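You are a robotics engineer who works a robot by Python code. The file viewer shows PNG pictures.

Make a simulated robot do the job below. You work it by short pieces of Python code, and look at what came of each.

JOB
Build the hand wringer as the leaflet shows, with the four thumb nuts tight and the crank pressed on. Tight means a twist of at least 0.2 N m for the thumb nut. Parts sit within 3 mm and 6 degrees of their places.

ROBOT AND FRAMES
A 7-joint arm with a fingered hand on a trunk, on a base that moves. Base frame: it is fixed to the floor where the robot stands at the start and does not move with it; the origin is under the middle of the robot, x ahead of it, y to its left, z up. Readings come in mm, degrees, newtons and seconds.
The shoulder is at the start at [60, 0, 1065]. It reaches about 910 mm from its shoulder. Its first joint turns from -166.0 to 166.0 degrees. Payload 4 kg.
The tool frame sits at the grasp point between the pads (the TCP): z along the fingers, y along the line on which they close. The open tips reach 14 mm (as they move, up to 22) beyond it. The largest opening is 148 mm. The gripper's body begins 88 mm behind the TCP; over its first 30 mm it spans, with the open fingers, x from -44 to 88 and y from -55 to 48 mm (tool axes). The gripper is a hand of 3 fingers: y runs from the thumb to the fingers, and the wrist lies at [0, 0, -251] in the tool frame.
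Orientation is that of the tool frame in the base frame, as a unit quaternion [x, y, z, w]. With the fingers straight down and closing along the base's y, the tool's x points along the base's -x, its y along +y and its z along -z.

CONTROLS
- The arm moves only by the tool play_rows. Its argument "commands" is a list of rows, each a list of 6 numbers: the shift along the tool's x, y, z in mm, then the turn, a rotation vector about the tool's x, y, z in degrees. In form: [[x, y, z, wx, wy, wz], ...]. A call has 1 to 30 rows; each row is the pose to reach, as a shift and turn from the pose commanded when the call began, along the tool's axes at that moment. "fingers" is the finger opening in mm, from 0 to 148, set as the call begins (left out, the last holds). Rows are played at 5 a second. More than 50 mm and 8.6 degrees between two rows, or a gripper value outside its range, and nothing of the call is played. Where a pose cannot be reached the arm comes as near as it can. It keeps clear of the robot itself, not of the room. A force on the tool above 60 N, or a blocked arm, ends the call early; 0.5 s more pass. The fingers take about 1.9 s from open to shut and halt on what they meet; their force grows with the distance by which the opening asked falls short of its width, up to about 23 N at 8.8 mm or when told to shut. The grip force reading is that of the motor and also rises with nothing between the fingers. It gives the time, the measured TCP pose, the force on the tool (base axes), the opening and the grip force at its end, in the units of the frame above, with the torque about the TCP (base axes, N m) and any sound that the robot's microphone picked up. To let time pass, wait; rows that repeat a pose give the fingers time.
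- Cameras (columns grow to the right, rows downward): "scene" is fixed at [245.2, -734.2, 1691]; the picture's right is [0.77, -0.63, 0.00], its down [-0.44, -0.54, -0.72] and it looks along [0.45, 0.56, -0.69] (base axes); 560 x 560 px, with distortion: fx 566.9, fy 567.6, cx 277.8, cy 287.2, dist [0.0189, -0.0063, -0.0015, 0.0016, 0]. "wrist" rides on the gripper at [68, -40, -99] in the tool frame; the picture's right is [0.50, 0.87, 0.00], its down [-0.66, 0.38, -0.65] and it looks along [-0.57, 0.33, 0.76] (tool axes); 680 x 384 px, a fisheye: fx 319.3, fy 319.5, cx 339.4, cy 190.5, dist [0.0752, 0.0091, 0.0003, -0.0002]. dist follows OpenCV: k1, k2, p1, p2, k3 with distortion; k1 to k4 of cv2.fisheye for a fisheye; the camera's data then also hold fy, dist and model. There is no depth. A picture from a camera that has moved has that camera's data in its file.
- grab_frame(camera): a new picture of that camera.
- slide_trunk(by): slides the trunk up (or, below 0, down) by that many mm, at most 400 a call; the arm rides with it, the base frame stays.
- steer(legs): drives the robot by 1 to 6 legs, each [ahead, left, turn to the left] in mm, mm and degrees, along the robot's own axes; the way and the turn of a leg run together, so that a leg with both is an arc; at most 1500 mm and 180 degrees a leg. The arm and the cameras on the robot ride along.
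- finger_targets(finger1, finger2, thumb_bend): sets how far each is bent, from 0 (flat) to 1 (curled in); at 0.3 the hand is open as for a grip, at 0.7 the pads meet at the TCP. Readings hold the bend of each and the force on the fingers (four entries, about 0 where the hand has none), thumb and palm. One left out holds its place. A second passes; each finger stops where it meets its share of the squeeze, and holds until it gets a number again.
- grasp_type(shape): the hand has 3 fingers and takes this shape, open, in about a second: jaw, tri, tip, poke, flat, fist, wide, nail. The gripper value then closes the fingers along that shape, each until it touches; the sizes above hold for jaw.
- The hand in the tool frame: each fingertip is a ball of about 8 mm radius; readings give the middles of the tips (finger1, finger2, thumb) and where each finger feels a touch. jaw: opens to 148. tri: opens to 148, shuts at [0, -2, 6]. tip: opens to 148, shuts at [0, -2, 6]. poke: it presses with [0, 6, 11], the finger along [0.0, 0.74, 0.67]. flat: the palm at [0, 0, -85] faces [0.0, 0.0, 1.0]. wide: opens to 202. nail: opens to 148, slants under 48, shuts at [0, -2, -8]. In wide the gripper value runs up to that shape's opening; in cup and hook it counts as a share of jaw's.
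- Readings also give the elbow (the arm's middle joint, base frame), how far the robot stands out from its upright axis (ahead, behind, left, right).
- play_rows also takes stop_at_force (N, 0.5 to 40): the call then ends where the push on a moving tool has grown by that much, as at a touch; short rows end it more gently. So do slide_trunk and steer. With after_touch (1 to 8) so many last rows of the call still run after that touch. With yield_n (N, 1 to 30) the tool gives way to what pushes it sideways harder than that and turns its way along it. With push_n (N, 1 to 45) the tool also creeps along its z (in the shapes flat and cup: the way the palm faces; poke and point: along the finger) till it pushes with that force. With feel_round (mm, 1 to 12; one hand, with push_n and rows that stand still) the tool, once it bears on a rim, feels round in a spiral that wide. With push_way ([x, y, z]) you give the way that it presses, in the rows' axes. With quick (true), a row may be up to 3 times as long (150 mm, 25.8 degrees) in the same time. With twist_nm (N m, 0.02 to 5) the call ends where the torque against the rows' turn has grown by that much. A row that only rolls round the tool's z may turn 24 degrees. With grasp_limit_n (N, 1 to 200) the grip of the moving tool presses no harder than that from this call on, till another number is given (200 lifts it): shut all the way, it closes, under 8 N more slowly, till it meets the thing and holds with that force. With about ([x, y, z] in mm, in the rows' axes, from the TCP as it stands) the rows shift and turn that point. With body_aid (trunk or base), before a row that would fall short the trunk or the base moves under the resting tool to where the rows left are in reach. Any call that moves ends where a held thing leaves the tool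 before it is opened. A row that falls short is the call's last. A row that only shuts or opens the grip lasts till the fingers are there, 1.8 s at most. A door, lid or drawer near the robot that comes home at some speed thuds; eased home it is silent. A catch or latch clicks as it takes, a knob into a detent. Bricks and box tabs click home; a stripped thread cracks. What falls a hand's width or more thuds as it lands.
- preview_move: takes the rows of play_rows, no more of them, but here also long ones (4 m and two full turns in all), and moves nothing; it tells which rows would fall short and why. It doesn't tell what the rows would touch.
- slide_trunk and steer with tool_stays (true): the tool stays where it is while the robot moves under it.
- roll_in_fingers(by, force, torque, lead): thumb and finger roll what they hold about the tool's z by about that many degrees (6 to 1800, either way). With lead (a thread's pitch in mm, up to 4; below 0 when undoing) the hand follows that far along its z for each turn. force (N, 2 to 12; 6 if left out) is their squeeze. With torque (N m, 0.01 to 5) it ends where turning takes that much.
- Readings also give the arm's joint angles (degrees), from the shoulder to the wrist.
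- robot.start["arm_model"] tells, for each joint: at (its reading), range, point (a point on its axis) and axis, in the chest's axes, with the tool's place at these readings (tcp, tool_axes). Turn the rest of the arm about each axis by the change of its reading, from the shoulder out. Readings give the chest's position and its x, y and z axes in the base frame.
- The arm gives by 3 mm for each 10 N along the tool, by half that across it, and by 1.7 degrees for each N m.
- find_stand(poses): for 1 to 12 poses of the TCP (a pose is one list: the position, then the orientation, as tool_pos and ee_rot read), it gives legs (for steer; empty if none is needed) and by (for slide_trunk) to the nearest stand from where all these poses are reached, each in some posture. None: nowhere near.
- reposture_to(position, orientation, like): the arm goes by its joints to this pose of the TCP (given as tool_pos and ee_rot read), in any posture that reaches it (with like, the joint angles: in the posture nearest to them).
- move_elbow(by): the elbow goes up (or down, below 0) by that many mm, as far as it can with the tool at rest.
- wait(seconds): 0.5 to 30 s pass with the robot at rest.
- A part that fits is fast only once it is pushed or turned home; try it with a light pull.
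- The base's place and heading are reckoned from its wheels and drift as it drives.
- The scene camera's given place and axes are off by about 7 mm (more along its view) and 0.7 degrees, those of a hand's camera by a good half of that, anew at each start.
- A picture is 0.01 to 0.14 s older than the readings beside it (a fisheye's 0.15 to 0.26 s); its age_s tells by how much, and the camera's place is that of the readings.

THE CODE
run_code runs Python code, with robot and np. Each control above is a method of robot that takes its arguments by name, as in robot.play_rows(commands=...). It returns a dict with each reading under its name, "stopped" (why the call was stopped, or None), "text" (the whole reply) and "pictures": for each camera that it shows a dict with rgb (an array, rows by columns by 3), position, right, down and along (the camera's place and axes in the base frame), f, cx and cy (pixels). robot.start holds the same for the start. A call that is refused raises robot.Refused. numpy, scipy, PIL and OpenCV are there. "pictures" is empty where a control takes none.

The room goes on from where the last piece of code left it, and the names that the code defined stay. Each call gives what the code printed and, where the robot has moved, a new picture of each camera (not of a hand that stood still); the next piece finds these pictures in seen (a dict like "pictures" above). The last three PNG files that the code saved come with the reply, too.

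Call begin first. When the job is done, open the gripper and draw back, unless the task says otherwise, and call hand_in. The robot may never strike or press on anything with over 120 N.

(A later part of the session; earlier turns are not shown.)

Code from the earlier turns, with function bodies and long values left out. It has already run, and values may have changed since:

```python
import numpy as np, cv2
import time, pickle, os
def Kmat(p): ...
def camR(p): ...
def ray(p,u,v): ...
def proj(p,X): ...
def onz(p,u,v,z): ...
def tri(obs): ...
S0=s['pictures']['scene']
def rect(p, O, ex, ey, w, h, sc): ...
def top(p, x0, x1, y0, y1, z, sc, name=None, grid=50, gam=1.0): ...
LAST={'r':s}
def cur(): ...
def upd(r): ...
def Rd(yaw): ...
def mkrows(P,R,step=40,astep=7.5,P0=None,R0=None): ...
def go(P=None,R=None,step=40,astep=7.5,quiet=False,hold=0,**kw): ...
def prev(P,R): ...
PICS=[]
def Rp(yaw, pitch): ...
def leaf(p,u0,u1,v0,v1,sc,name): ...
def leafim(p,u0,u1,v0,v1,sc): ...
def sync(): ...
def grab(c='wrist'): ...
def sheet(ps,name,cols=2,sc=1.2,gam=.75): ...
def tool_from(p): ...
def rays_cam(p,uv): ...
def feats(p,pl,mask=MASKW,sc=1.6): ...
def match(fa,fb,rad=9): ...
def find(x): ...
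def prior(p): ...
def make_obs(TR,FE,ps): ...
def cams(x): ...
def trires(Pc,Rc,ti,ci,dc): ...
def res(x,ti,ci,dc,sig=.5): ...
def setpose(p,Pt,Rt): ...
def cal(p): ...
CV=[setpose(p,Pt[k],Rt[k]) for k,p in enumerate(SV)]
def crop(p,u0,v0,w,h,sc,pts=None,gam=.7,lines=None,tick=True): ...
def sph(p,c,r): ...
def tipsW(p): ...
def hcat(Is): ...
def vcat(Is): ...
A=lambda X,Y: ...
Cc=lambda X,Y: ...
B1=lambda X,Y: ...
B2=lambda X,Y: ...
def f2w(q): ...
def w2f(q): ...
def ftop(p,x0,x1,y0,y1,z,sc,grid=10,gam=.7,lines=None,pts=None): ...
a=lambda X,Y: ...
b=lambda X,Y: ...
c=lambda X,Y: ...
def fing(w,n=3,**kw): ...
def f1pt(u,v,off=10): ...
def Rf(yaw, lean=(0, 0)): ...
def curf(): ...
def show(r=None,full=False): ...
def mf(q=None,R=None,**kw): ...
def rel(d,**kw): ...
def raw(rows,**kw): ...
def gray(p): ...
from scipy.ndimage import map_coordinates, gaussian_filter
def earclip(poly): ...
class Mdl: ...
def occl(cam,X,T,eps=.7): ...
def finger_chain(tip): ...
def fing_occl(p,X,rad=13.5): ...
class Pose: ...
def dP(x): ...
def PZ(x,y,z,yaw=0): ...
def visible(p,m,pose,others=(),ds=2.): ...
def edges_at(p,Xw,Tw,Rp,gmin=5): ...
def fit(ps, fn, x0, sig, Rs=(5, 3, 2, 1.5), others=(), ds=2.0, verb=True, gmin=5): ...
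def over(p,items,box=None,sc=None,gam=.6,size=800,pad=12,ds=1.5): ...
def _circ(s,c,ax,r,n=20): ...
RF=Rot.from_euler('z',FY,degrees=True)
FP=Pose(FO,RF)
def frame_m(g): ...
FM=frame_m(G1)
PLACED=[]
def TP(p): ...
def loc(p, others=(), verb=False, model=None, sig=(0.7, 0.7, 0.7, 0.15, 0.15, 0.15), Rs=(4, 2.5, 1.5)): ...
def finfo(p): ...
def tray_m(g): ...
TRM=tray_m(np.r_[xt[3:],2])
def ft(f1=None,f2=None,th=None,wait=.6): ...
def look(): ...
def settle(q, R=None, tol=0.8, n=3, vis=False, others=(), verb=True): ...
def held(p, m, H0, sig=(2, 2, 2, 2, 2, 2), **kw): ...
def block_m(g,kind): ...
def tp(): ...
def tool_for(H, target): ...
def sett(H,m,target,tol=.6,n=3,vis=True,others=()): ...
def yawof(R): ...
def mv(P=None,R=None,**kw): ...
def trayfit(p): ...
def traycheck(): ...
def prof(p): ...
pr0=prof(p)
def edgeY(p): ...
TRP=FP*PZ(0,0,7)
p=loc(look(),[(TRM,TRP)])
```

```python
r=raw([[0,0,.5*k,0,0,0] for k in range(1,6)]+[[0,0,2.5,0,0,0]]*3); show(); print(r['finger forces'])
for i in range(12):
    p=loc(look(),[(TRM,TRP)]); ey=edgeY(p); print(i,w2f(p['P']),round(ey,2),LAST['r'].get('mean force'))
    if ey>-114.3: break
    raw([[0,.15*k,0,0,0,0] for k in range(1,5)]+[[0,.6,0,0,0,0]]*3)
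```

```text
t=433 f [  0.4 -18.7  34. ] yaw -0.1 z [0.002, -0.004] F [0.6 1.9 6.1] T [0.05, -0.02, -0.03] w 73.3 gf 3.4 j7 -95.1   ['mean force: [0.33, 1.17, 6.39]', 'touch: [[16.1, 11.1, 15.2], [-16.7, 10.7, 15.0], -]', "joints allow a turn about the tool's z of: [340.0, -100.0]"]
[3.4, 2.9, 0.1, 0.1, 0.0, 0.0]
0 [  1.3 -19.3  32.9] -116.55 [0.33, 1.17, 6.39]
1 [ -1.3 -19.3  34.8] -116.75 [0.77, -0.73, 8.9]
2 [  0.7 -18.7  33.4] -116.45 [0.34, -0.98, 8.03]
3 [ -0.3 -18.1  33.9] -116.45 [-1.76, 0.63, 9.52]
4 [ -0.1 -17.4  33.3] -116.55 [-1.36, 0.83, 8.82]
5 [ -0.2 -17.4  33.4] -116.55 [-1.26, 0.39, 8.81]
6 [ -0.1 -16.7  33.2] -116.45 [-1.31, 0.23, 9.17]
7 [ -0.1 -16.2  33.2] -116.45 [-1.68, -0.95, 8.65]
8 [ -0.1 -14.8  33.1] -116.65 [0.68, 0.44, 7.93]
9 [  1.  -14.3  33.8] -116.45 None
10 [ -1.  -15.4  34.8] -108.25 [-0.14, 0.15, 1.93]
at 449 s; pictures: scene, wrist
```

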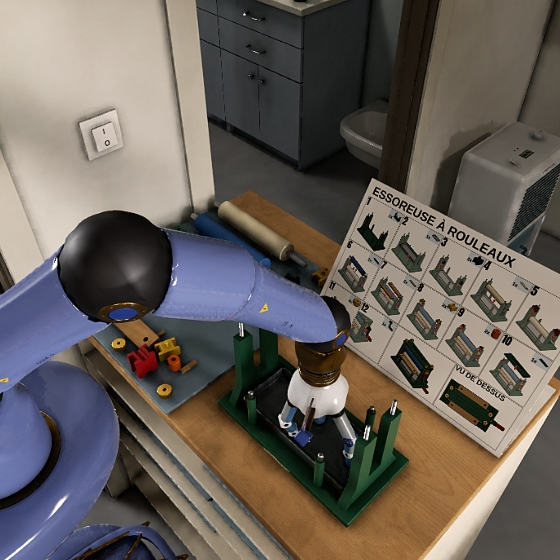

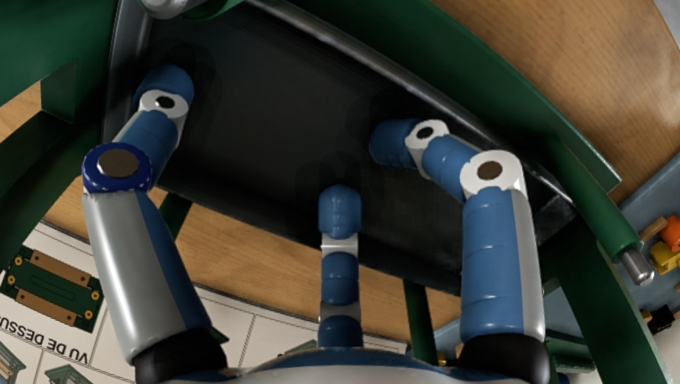

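```python
show(full=True)
ftop(p,-60,40,-135,-75,36.2,8).save('a.png')
for q in PICS[-4:]: print(q['r']['text'].replace('\n',' | ')[:600]); print(q['r']['stopped'])
sheet(PICS[-4:],'b.png')
```

```text
clock: 449.1
tool_pos: [611.5, -385.1, 894.7]
ee_rot: [-0.037, 0.999, -0.002, 0.003]
contact_force: [-0.3, 0.3, 2.9]
mean force: [-0.14, 0.15, 1.93]
wrist_torque: [0.04, 0.06, 0.0]
grip_width: 75.2
grasp_force: 2.2
shape: fingers
bend: [0.63, 0.63, 0.37]
finger forces: [1.6, 1.1, 0.0, 0.0, 0.0, 0.0]
fingertips: [[18.7, 11.8, 6.0], [-17.5, 10.3, 5.5], [-0.3, -75.8, 5.2]]
touch: [[19.4, 7.6, 15.7], [-15.9, 12.0, 15.0], -]
joint angles: [53.0, 43.1, 32.9, 105.7, -34.3, 41.1, -94.5]
elbow: [376.8, -362.0, 1367.8]
joints allow a turn about the tool's z of: [340.0, -100.0]
trunk travel left (down, up): [-578.0, 12.0]
robot x, y, heading: [145.9, -173.6, 0.3]
stands out: [522.0, 310.0, 309.0, 300.0]
chest position: [145.9, -172.3, 1142.2]
chest axes: [[1.0, 0.0055, 0.0002], [-0.0055, 1.0, -0.0001], [-0.0002, 0.0001, 1.0]]
clock: 444.4 | tool_pos: [612.4, -387.3, 893.8] | ee_rot: [-0.036, 0.999, -0.002, -0.001] | contact_force: [-1.8, -1.6, 8.6] | mean force: [-1.68, -0.95, 8.65] | wrist_torque: [0.08, 0.1, 0.01] | grip_width: 71.7 | grasp_force: 4.6 | shape: fingers | bend: [0.64, 0.62, 0.37] | finger forces: [6.6, 2.4, 0.1, 0.0, 0.0, 0.1] | fingertips: [[17.1, 8.9, 6.0], [-19.0, 10.2, 5.5], [-0.3, -75.8, 5.2]] | touch: [[14.5, 11.2, 15.4], [-18.0, 11.1, 15.0], -] | joint angles: [53.1, 43.4, 32.8, 105.2, -34.3, 41.7, -94.8] | elbow: [375.6, -363.4, 1369.0] | joints allow a turn about the tool's z of: [340.0, -
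None
clock: 446.3 | tool_pos: [612.3, -386.4, 894.3] | ee_rot: [-0.036, 0.999, -0.002, 0.001] | contact_force: [-1.3, -2.8, 8.2] | mean force: [0.68, 0.44, 7.93] | wrist_torque: [0.05, -0.05, 0.0] | grip_width: 64.8 | grasp_force: 4.1 | shape: fingers | bend: [0.66, 0.63, 0.37] | finger forces: [3.1, 5.2, 0.0, 0.0, 0.1, 0.0] | fingertips: [[15.7, 1.3, 5.7], [-18.1, 10.2, 5.8], [-0.3, -75.8, 5.2]] | touch: [[12.7, 4.2, 15.2], [-16.8, 10.6, 14.9], -] | joint angles: [53.1, 43.3, 32.8, 105.5, -34.4, 41.3, -94.6] | elbow: [373.8, -360.9, 1364.0] | joints allow a turn about the tool's z of: [340.0, -100
None
clock: 447.2 | tool_pos: [612.1, -384.8, 895.3] | ee_rot: [-0.036, 0.999, -0.001, 0.005] | contact_force: [0.7, 1.2, 3.9] | wrist_torque: [0.09, -0.03, 0.04] | grip_width: 74.3 | grasp_force: 1.7 | shape: fingers | bend: [0.63, 0.63, 0.37] | finger forces: [0.0, 4.3, 0.0, 0.1, 0.0, 0.0] | fingertips: [[17.8, 11.7, 6.2], [-17.8, 10.2, 7.8], [-0.3, -75.8, 5.2]] | touch: [-, [-15.9, 11.0, 16.0], -] | joint angles: [53.4, 43.0, 33.1, 105.8, -34.2, 41.0, -94.8] | elbow: [373.7, -362.8, 1368.0] | joints allow a turn about the tool's z of: [340.0, -100.0] | trunk travel left (down, up): [-578.0, 12.0
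stopped in row 3: the held thing left the tool; the commanded pose is now the measured one
clock: 449.1 | tool_pos: [611.5, -385.1, 894.7] | ee_rot: [-0.037, 0.999, -0.002, 0.003] | contact_force: [-0.3, 0.3, 2.9] | mean force: [-0.14, 0.15, 1.93] | wrist_torque: [0.04, 0.06, 0.0] | grip_width: 75.2 | grasp_force: 2.2 | shape: fingers | bend: [0.63, 0.63, 0.37] | finger forces: [1.6, 1.1, 0.0, 0.0, 0.0, 0.0] | fingertips: [[18.7, 11.8, 6.0], [-17.5, 10.3, 5.5], [-0.3, -75.8, 5.2]] | touch: [[19.4, 7.6, 15.7], [-15.9, 12.0, 15.0], -] | joint angles: [53.0, 43.1, 32.9, 105.7, -34.3, 41.1, -94.5] | elbow: [376.8, -362.0, 1367.8] | joints allow a turn about the tool's z of: [340.0, -100
None
at 449 s; pictures: a.png, b.png
```

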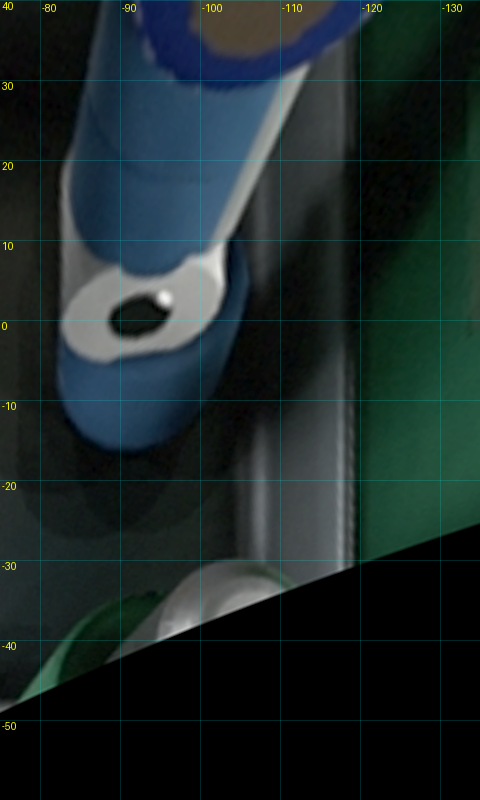

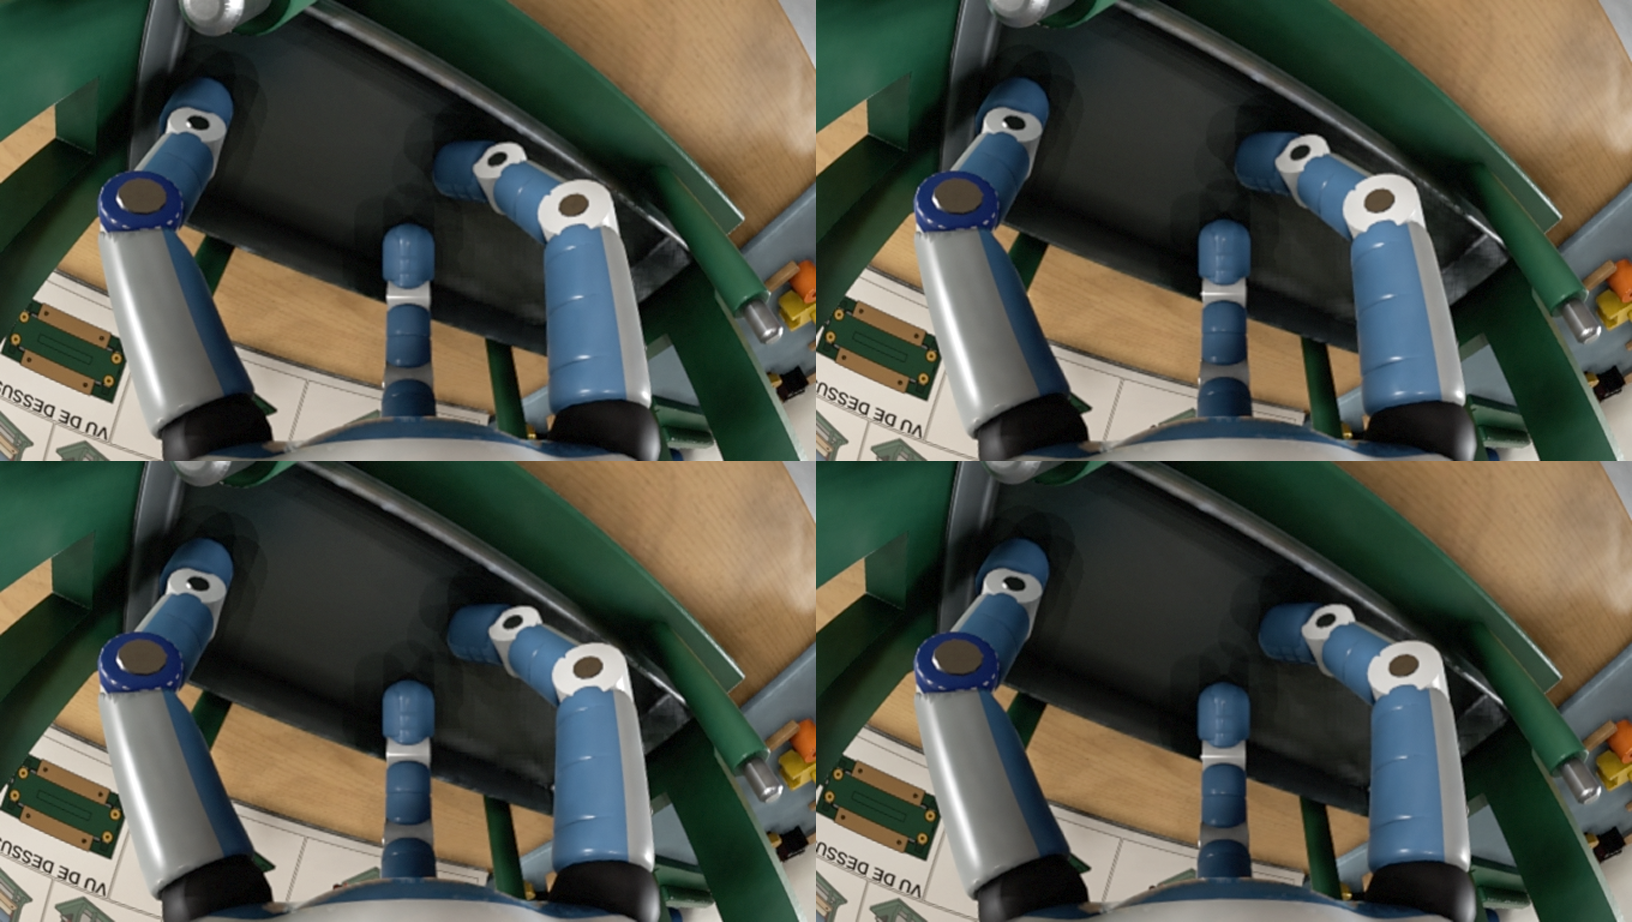

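```python
rel([0,0,45],step=3,quiet=True)
def edges_at(p,Xw,Tw,Rp,gmin=5):
    if 'lin' not in p: p['lin']=[gaussian_filter(255*(p['rgb'][...,k]/255.)**.75,.5) for k in range(3)]
    uv=proj(p,Xw); t=proj(p,Xw+.3*Tw)-uv; tl=np.linalg.norm(t,axis=1); t/=np.maximum(tl,1e-9)[:,None]; n=np.stack([-t[:,1],t[:,0]],1)
    k_=np.clip(170/np.linalg.norm(Xw-p['position'],axis=1),1,3); Ri=Rp*k_; Rm=np.ceil(Ri.max())
    s_=np.arange(-Rm-.75,Rm+.76,.25); G=0
    for k in range(3):
        pr=0
        for a in(-1,1):
            q=uv[:,None]+s_[None,:,None]*n[:,None]+.6*a*t[:,None]; pr=pr+map_coordinates(p['lin'][k],[q[...,1],q[...,0]],order=1,mode='nearest')/2
        G=G+(pr[:,4:]-pr[:,:-4])**2
    G=np.sqrt(G); s2=s_[2:-2]; pk=(G[:,1:-1]>=G[:,:-2])&(G[:,1:-1]>=G[:,2:])&(np.abs(s2[1:-1])[None]<=Ri[:,None])
    sc=np.where(pk,G[:,1:-1]**.7*np.exp(-.5*(s2[1:-1][None]/(Ri[:,None]*.7))**2),0); j=sc.argmax(1)+1; I=np.arange(len(G)); g=G[I,j]
    den=G[I,j-1]-2*g+G[I,j+1]; off=s2[j]+.25*np.clip(.5*(G[I,j-1]-G[I,j+1])/np.where(np.abs(den)<1e-6,-1e-6,den),-.5,.5)
    w=np.clip(g/20,0,1)*(g>gmin)*(sc.max(1)>0)*(tl>.08)
    return uv+off[:,None]*n,n,w,k_
FITINFO={}
def fit(ps,fn,x0,sig,Rs=(5,3,2,1.5),others=(),ds=2.,verb=True,gmin=5,start=None):
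    x0=np.array(x0,float); x=x0.copy() if start is None else np.array(start,float); sig=np.array(sig,float)
    for Rp in Rs:
        m,po=fn(x); obs=[]
        for p in ps:
            X,Tn,ok,ns=visible(p,m,po,others,ds)
            if ok.sum()<2: continue
            q,n,w,k_=edges_at(p,po(X[ok]),po.R.apply(Tn[ok]),Rp,gmin); obs.append((p,ok,ns,q,n,w,k_,X[ok]))
        if not obs: FITINFO.update(score=0,sd=sig); print('fit: nothing visible'); return x
        def rs(x):
            m2,po=fn(x); return np.concatenate([((proj(p,po(Xo if m2 is m else m2.samples(po.inv()(p['position']),ds,ns)[0][ok]))-q)*n).sum(1) for p,ok,ns,q,n,w,k_,Xo in obs])
        W=np.concatenate([o[5] for o in obs]); K=np.concatenate([o[6] for o in obs]); e=rs(x); J=np.stack([(rs(x+.05*np.eye(len(x))[k])-e)/.05 for k in range(len(x))],1); dx=np.zeros(len(x))
        for it in range(12):
            r_=e+J@dx; w=W/(1+(r_/(Rp*.3*K))**2)/(.7*K**.5)**2; H_=J.T@(J*w[:,None])+np.diag(1/sig**2); dx=np.linalg.solve(H_,-J.T@(w*e)-(x-x0)/sig**2)
        x=x+dx
    r_=e+J@dx; FITINFO.update(score=(W*np.exp(-.5*(r_/(.6*K**.5))**2)).sum()/len(W),sd=np.sqrt(np.diag(np.linalg.inv(H_))),n=len(W))
    if verb: print('fit',np.round(x,2).tolist(),'sd',np.round(FITINFO['sd'],2).tolist(),'n',int((W>0).sum()),'/',len(W),'score %.2f'%FITINFO['score'])
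    return x
RNG=np.random.default_rng(0)
def mfit(ps,fn,x0,sig,n=5,verb=True,spread=1.,**kw):
    best=None
    for k in range(n):
        st=np.array(x0,float)+(0 if k==0 else spread*RNG.normal(size=len(x0))*np.array(sig))
        x=fit(ps,fn,x0,sig,start=st,verb=False,**kw); sc=FITINFO['score']-.002*(((x-x0)/np.array(sig))**2).sum()
        if best is None or sc>best[0]: best=(sc,x,dict(FITINFO))
    FITINFO.update(best[2])
    if verb: print('mfit',np.round(best[1],2).tolist(),'sd',np.round(FITINFO['sd'],2).tolist(),'n',FITINFO.get('n'),'score %.2f'%FITINFO['score'])
    return best[1]
def loc(p,others=(),verb=False,model=None,sig=(.8,.8,.9,.12,.12,.15),Rs=(5,3,2,1.5),n=4):
    m,po=model or (FM,FP); T=TP(p); Tr=Pose(T.P,RF)
    fn=lambda x:(m,Tr*dP(x).inv()*Tr.inv()*po)
    x=mfit([p],fn,np.array([0,0,-.7,0,0,0]),sig,n=n,Rs=Rs,others=list(others)+PLACED,ds=3,verb=verb)
    N=Tr*dP(x)*Tr.inv()*T; q=setpose(p,N.P,N.R); q['corr']=x; q['sd']=FITINFO['sd']; return q
t0=time.time()
for q in PICS[-11:]:
    p=loc(cal(q),[(TRM,FP*PZ(0,-3,7))]); print(finfo(p),round(FITINFO['score'],2),edgeY(p))
print(time.time()-t0)
```

```text
t=450 f [ -1.  -14.8  34.6] yaw 0.1 z [0.006, -0.004] F [-0.2  0.3  0.4] T [-0.03, -0.05, -0.02] w 73.1 gf 0.1 j7 -94.5 | stop: stopped in row 2: the held thing left the tool; the commanded pose is now the measured one ["joints allow a turn about the tool's z of: [340.0, -100.0]", 'stopped in row 2: the held thing left the tool; the commanded pose is now the measured one']
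[1.36, -19.39, 32.88] rot [-0.15, 0.02, 0.08] corr [0.6, -0.4, -1.5, 0.0, 0.1, 0.1] 0.59 -116.65
[0.87, -20.11, 32.96] rot [-0.16, -0.06, 0.11] corr [2.1, 0.3, -1.2, 0.0, 0.1, 0.2] 0.59 -116.55
[0.74, -18.66, 33.38] rot [-0.2, -0.03, 0.1] corr [1.3, 0.2, -2.0, 0.0, 0.1, 0.2] 0.58 -116.45
[-0.25, -18.13, 33.93] rot [-0.1, 0.25, 0.08] corr [1.0, -0.4, -0.7, -0.0, 0.1, 0.1] 0.58 -116.55
[-0.15, -17.41, 33.32] rot [-0.14, 0.25, 0.04] corr [1.2, -0.1, -0.9, -0.0, 0.1, 0.1] 0.59 -116.55
[-0.18, -17.44, 33.37] rot [-0.11, 0.24, 0.07] corr [1.2, -0.2, -0.8, 0.0, 0.1, 0.1] 0.59 -116.55
[-0.09, -16.75, 33.19] rot [-0.09, 0.21, 0.09] corr [0.5, 0.5, -1.1, 0.0, 0.2, 0.1] 0.59 -116.45
[-0.13, -16.19, 33.17] rot [-0.13, 0.2, 0.08] corr [0.4, 0.3, -0.8, 0.1, 0.1, 0.1] 0.58 -116.45
[0.95, -15.0, 32.84] rot [-0.14, -0.09, 0.07] corr [1.6, 0.2, -1.2, 0.1, 0.0, 0.1] 0.58 -116.55
[0.98, -14.33, 33.83] rot [-0.07, -0.32, 0.17] corr [1.4, 0.1, -1.2, 0.0, 0.2, 0.1] 0.6 -116.55
[1.26, -14.09, 32.97] rot [-0.07, -0.17, 0.16] corr [1.9, 0.4, -1.8, 0.1, 0.2, 0.1] 0.58 -116.65
7.187678337097168
at 450 s; pictures: scene, wrist
```

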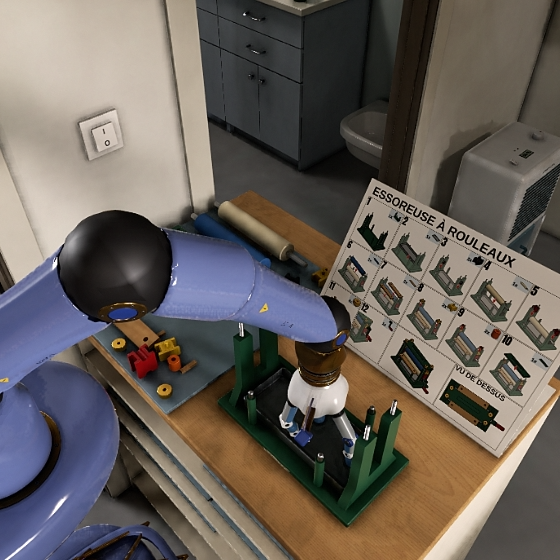

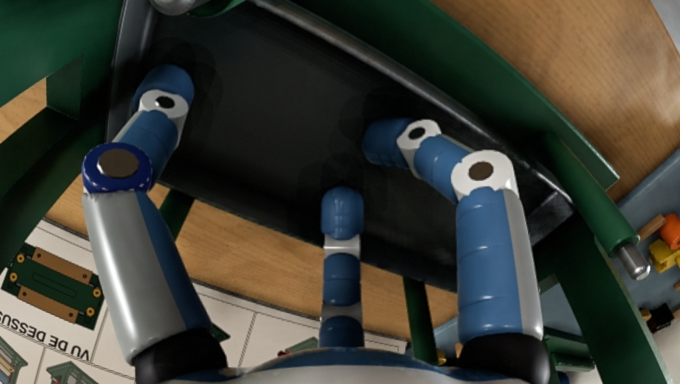

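```python
rel([0,0,28],step=4,quiet=True)
ft(.365,.365,.47,wait=1.5)
TRP=FP*PZ(0,-3,7)
p=settle([0,-22,55],Rf(0),vis=True,others=[(TRM,TRP)])
r=mf([0,-22,37],step=1.5,stop_at_force=2,hold=2)
def ey_(): 
    p=loc(look(),[(TRM,TRP)]); e=edgeY(p); print(finfo(p),'edge',e); return e
ey_()
for b_ in (.39,.405,.42,.435):
    ft(b_,b_,None,wait=.5); ey_()
```

```text
tips [[61.2, 34.8, 5.3], [-60.8, 36.0, 6.2], [-0.4, -51.3, 5.6]] ff [0.2, 0.0, 0.0, 0.0, 0.1, 0.0] None 
settle 2 err [-0.1 -0.1 -0. ] [0.16, -0.17, 0.02]
t=461 f [ -1.1 -23.   38.5] yaw 0.0 z [-0.002, 0.004] F [ 0.2 -0.1  0.8] T [0.02, -0.02, -0.01] w 89.9 gf 0.0 j7 -96.4   ['mean force: [-0.23, 0.09, 0.33]', "joints allow a turn about the tool's z of: [340.0, -100.0]"]
[0.59, -22.78, 37.29] rot [0.17, 0.22, 0.13] corr [1.3, -0.4, -0.7, -0.0, 0.1, 0.1] edge -115.45
tips [[56.8, 32.1, 5.8], [-56.4, 33.8, 5.8], [-0.4, -51.3, 5.6]] ff [0.0, 0.0, 0.0, 0.0, 0.0, 0.0] None 
[0.55, -22.79, 37.28] rot [0.15, 0.23, 0.08] corr [1.3, -0.5, -0.8, -0.1, 0.1, 0.1] edge -115.45
tips [[55.0, 32.3, 6.4], [-56.0, 31.4, 6.2], [-0.4, -51.3, 5.6]] ff [0.1, 0.2, 0.0, 0.1, 0.1, 0.0] None 
[0.56, -22.78, 37.31] rot [0.17, 0.23, 0.11] corr [1.3, -0.5, -0.7, 0.0, 0.1, 0.1] edge -115.45
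tips [[52.7, 29.7, 5.2], [-53.9, 29.4, 5.9], [-0.4, -51.3, 5.6]] ff [8.1, 8.1, 0.0, 0.0, 0.0, 0.1] [[47.5, 30.5, 5.4], [-47.6, 30.6, 6.4], None] 
[0.71, -21.59, 36.8] rot [0.15, 0.17, 0.1] corr [1.4, -0.8, -1.3, -0.0, 0.2, 0.1] edge -115.45
tips [[52.4, 30.2, 6.1], [-53.2, 30.3, 6.1], [-0.4, -51.3, 5.6]] ff [8.9, 9.2, 0.0, 0.0, 0.1, 0.0] [[48.1, 30.5, 6.8], [-47.9, 30.1, 6.5], None] 
[0.74, -21.94, 36.92] rot [0.14, 0.25, 0.05] corr [1.0, -0.8, -1.2, -0.0, 0.1, 0.0] edge -115.45
at 467 s; pictures: scene, wrist
```

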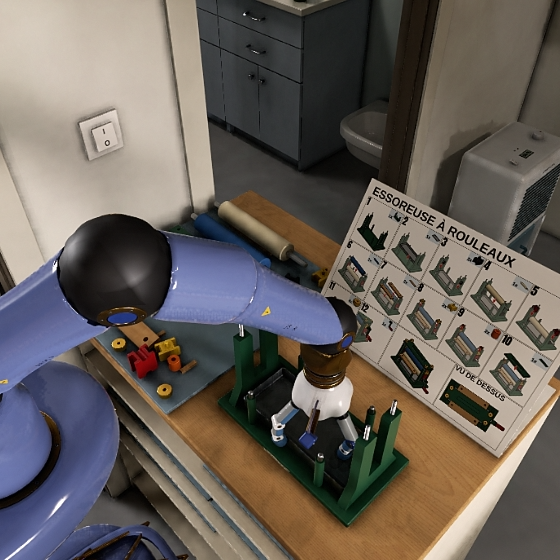

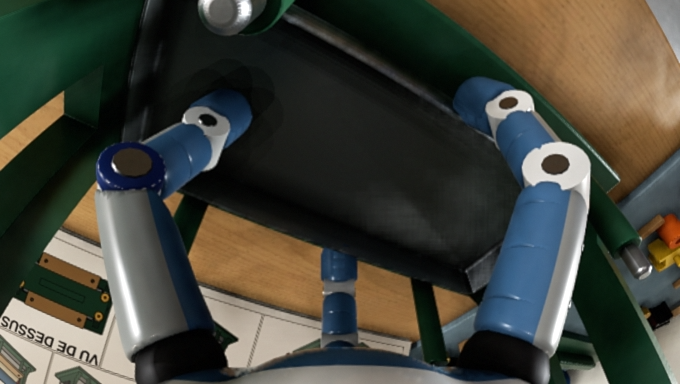

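```python
def ey_(save=None): 
    p=loc(look(),[(TRM,TRP)]); e=edgeY(p); print(finfo(p),'edge',e,LAST['r'].get('mean force'))
    IMS.append(ftop(p,-40,10,-128,-98,36.2,8)); return e
IMS=[]; e0=ey_()
for i in range(12):
    raw([[0,.2*k,0,0,0,0] for k in range(1,5)]+[[0,.8,0,0,0,0]]*3)
    e=ey_()
    if e>e0+2.3: break
hcat(IMS[-6:]).save('a.png')
```

```text
[0.74, -21.93, 36.95] rot [0.17, 0.27, 0.06] corr [1.0, -0.8, -1.2, 0.0, 0.2, 0.0] edge -115.45 [0.03, 2.63, -0.02]
[0.8, -21.69, 36.87] rot [0.18, 0.27, 0.05] corr [1.0, -0.9, -1.2, 0.0, 0.2, 0.0] edge -115.45 [-0.11, 0.91, 0.71]
[0.87, -20.44, 36.86] rot [0.18, 0.25, 0.07] corr [1.0, 0.3, -1.0, 0.0, 0.2, 0.1] edge -115.45 [-0.57, -0.22, 0.68]
[0.94, -20.37, 36.84] rot [0.16, 0.24, 0.07] corr [1.0, 0.3, -1.0, 0.0, 0.2, 0.0] edge -115.45 [-0.56, -0.06, 0.88]
[0.96, -19.21, 36.86] rot [0.2, 0.26, 0.07] corr [1.1, -0.4, -0.9, 0.0, 0.2, 0.0] edge -114.65 [0.1, -0.88, 1.18]
[0.88, -18.07, 36.83] rot [0.22, 0.27, 0.09] corr [1.7, 0.7, -0.7, 0.1, 0.2, 0.1] edge -114.85 [0.15, -0.56, 0.44]
[0.93, -18.04, 36.8] rot [0.21, 0.26, 0.09] corr [1.7, 0.7, -0.7, 0.1, 0.1, 0.1] edge -114.85 [-0.35, -0.65, 0.86]
[0.95, -16.79, 36.84] rot [0.19, 0.25, 0.1] corr [1.4, 0.2, -1.3, 0.0, 0.1, 0.1] edge -113.65 [0.0, -1.02, 0.8]
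[0.33, -16.13, 36.86] rot [0.14, 0.25, 0.02] corr [1.1, -0.3, -1.0, 0.0, 0.1, 0.0] edge -112.95 [0.53, -0.4, 0.73]
at 479 s; pictures: scene, wrist, a.png
```

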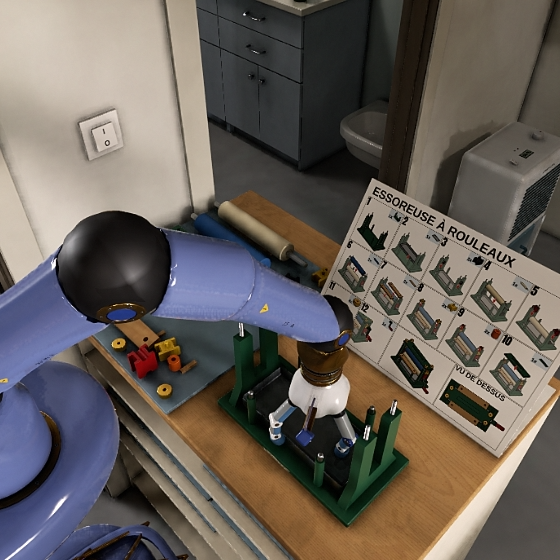

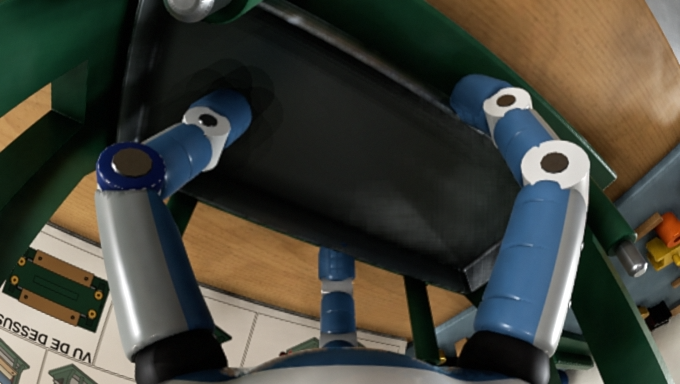

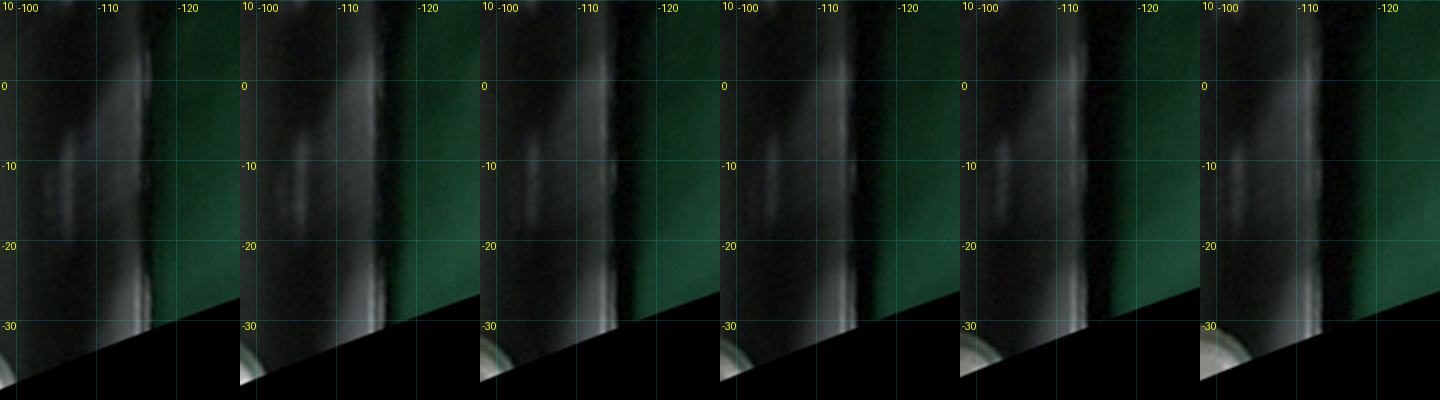

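```python
IMS=[]
for i in range(4):
    raw([[0,-.2*k,0,0,0,0] for k in range(1,5)]+[[0,-.8,0,0,0,0]]*3)
    e=ey_()
    if e<-113.9: break
for b_ in (.42,.41,.403,.395,.37):
    ft(b_,b_,None,wait=.5); ey_()
hcat(IMS[-6:]).save('a.png')
```

```text
[0.93, -16.67, 36.89] rot [0.23, 0.29, 0.1] corr [2.3, -0.7, -1.7, 0.0, 0.2, 0.1] edge -113.05 [-0.71, 0.57, 0.61]
[0.43, -17.57, 36.97] rot [0.12, 0.26, 0.05] corr [1.0, -0.1, -1.1, -0.0, 0.1, 0.0] edge -114.05 [-0.41, 0.09, 0.21]
tips [[54.4, 26.5, 5.7], [-53.7, 26.3, 5.1], [-0.4, -51.3, 5.6]] ff [3.7, 3.7, 0.0, 0.1, 0.1, 0.1] [[47.9, 26.0, 5.5], [-48.3, 24.9, 5.4], None] 
[0.54, -17.08, 37.08] rot [0.14, 0.2, 0.05] corr [1.1, 0.0, -0.6, -0.0, 0.0, 0.0] edge -111.35 [0.47, -0.05, 0.09]
tips [[52.2, 26.2, 6.0], [-56.9, 26.8, 5.7], [-0.4, -51.3, 5.6]] ff [2.5, 2.2, 0.0, 0.1, 0.0, 0.1] [[46.0, 25.9, 6.0], [-50.6, 27.9, 6.5], None] 
[0.32, -17.67, 36.84] rot [0.16, 0.34, -0.02] corr [1.0, -0.1, -1.4, 0.0, 0.2, 0.0] edge -115.25 [-0.57, -0.42, 0.45]
tips [[54.0, 26.8, 4.9], [-55.9, 31.7, 6.4], [-0.4, -51.3, 5.6]] ff [1.1, 0.4, 0.0, 0.1, 0.0, 0.0] [[48.5, 26.9, 5.6], [-47.7, 32.3, 5.9], None] 
[0.2, -17.6, 36.78] rot [0.17, 0.27, 0.06] corr [1.0, -0.0, -1.1, 0.0, 0.1, 0.0] edge -114.95 [-0.57, 0.36, -0.27]
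tips [[57.2, 31.9, 6.1], [-57.2, 33.9, 6.0], [-0.4, -51.3, 5.6]] ff [0.0, 0.0, 0.0, 0.0, 0.0, 0.1] None 
[0.43, -17.55, 36.8] rot [0.13, 0.24, 0.02] corr [1.0, -0.1, -1.2, -0.0, 0.1, 0.0] edge -114.95 [0.29, -0.01, 0.19]
tips [[58.7, 34.6, 6.7], [-59.1, 34.2, 6.6], [-0.4, -51.3, 5.6]] ff [0.0, 0.0, 0.0, 0.1, 0.0, 0.0] None 
[0.42, -17.55, 36.82] rot [0.18, 0.26, 0.07] corr [1.0, -0.1, -1.2, 0.0, 0.1, 0.1] edge -114.95 [-0.05, -0.21, -0.15]
at 489 s; pictures: scene, wrist, a.png
```

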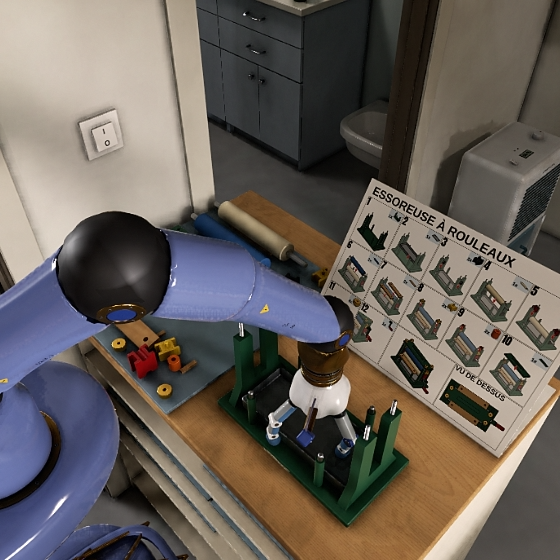

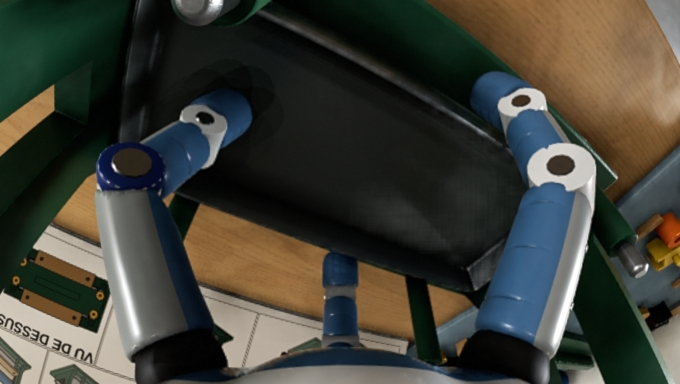

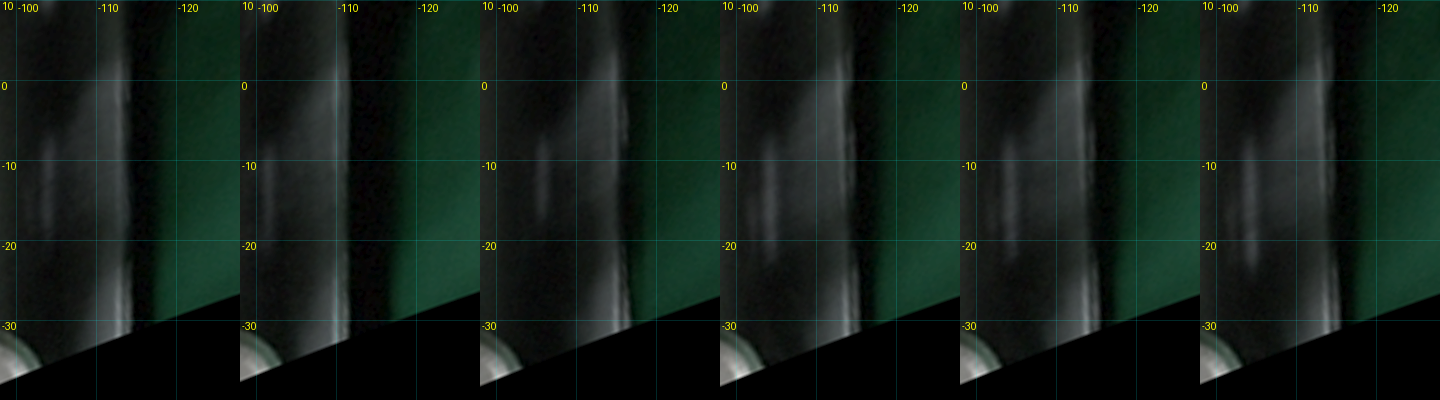

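```python
rel([0,0,40],step=4,quiet=True); mf([0,-10,265],step=25,quiet=True)
upd(robot.grasp_type(shape='wide'))
mf([10,0,265],Rf(-210),quiet=True)
x=traycheck()
```

```text
fit [0.09, -0.84, 6.11, 0.7] sd [0.07, 0.11, 0.2, 0.05] n 318 / 320 score 0.59
at 503 s; pictures: scene, wrist, a.png
```

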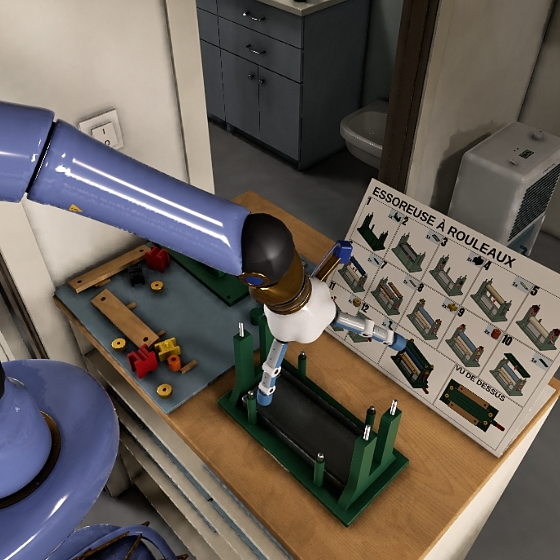

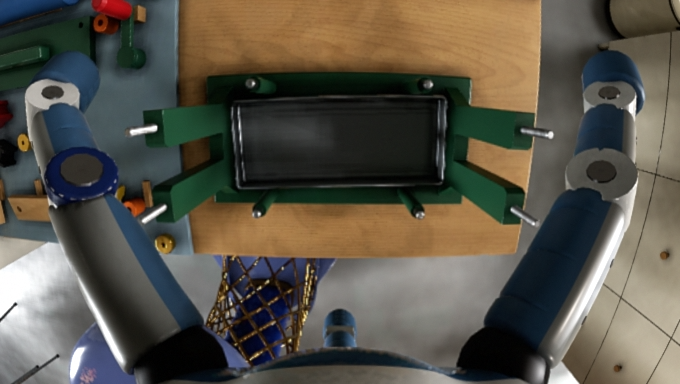

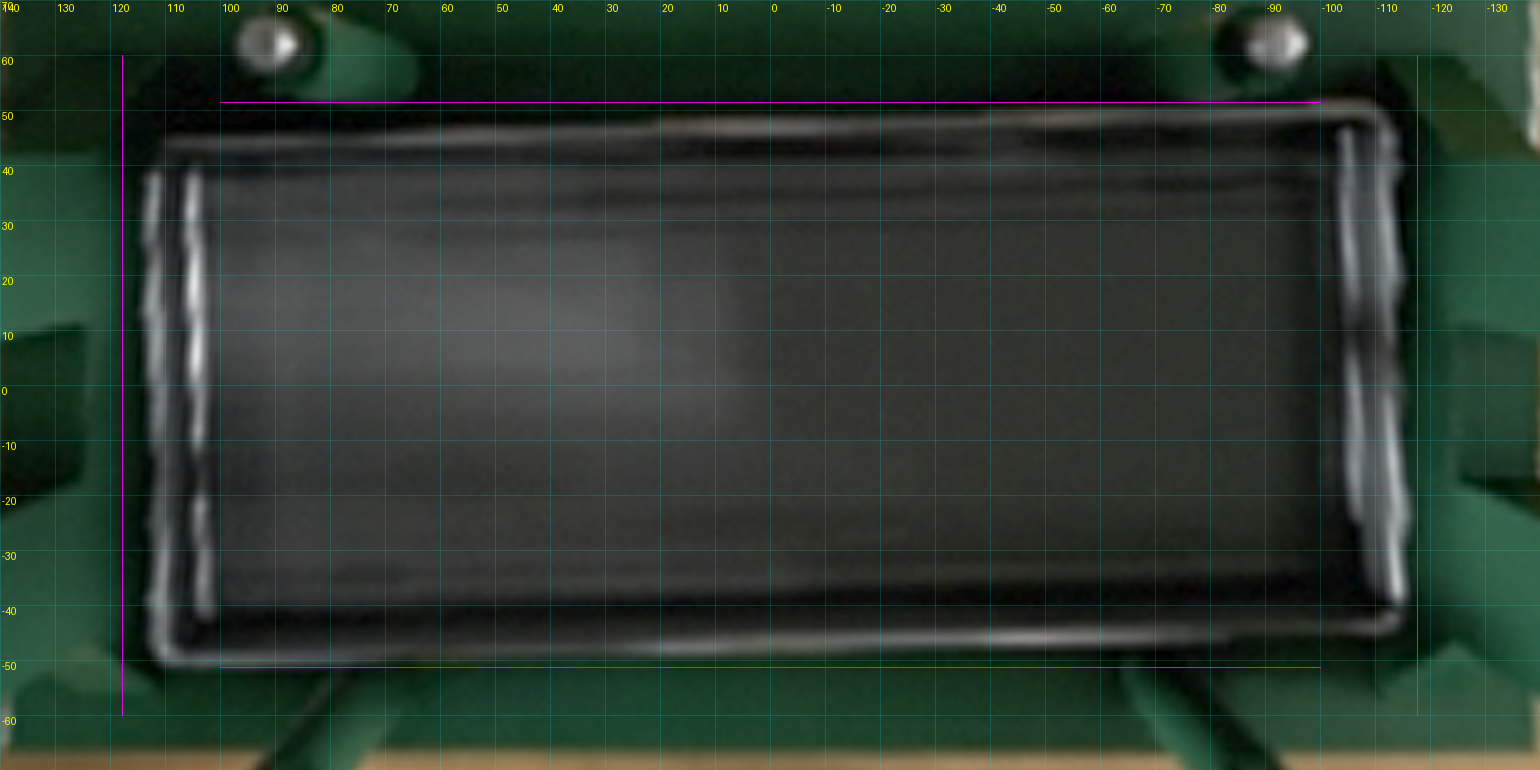

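```python
TRP=FP*PZ(0,-.3,7,1.6); PLACED.append((TRM,TRP))
def onY(p,u,v,Y):
    o,d=ray(p,u,v); o=w2f(o); d=RF.inv().apply(d); return o+d*(Y-o[1])/d[1]
print('switch',[onY(S0,u,v,595) for u,v in((79,122),(116,107),(124,147),(89,161))])
print('wall foot',[w2f(onz(CV[16],u,v,866)) for u,v in((180,213),(300,213),(440,208))])
old=[CV[i] for i in (9,10,11,14,15,16,17)]
xb=mfit(old,lambda x:(block_m(np.r_[12.5,20.3,8.35,13.7,x[3:]],'black'),FP*PZ(x[0],x[1],0,x[2])),[0,505,70,8,34],[4,4,8,1.5,4],Rs=(6,4,3,2,1.5),ds=1.5,gmin=3)
BM=block_m(np.r_[12.5,20.3,8.35,13.7,xb[3:]],'black'); BP1=FP*PZ(xb[0],xb[1],0,xb[2])
old2=[CV[i] for i in (11,12,13,14,3,2)]
print(w2f(onz(CV[12],256+85/1.2+0,0,890)))
vcat([hcat([over(p,[(BM,BP1)],size=400,gam=.45) for p in old[:4]]),hcat([over(p,[(BM,BP1)],size=400,gam=.45) for p in old[4:]])]).save('a.png')
ftop(CV[12],70,320,190,420,32,5,gam=.55).save('b.png')
```

```text
switch [array([ -5.3, 595. , 333.4]), array([ 72. , 595. , 335.8]), array([ 71. , 595. , 252.9]), array([ -6. , 595. , 253.7])]
wall foot [array([223.7, 600.4,   6. ]), array([ 47.2, 609. ,   6. ]), array([-142.1,  612.5,    6. ])]
mfit [-0.6, 509.58, 65.78, 7.85, 33.52] sd [0.04, 0.06, 0.14, 0.18, 0.12] n 1775 score 0.47
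[332.9 300.5  30. ]
at 503 s; pictures: a.png, b.png
```

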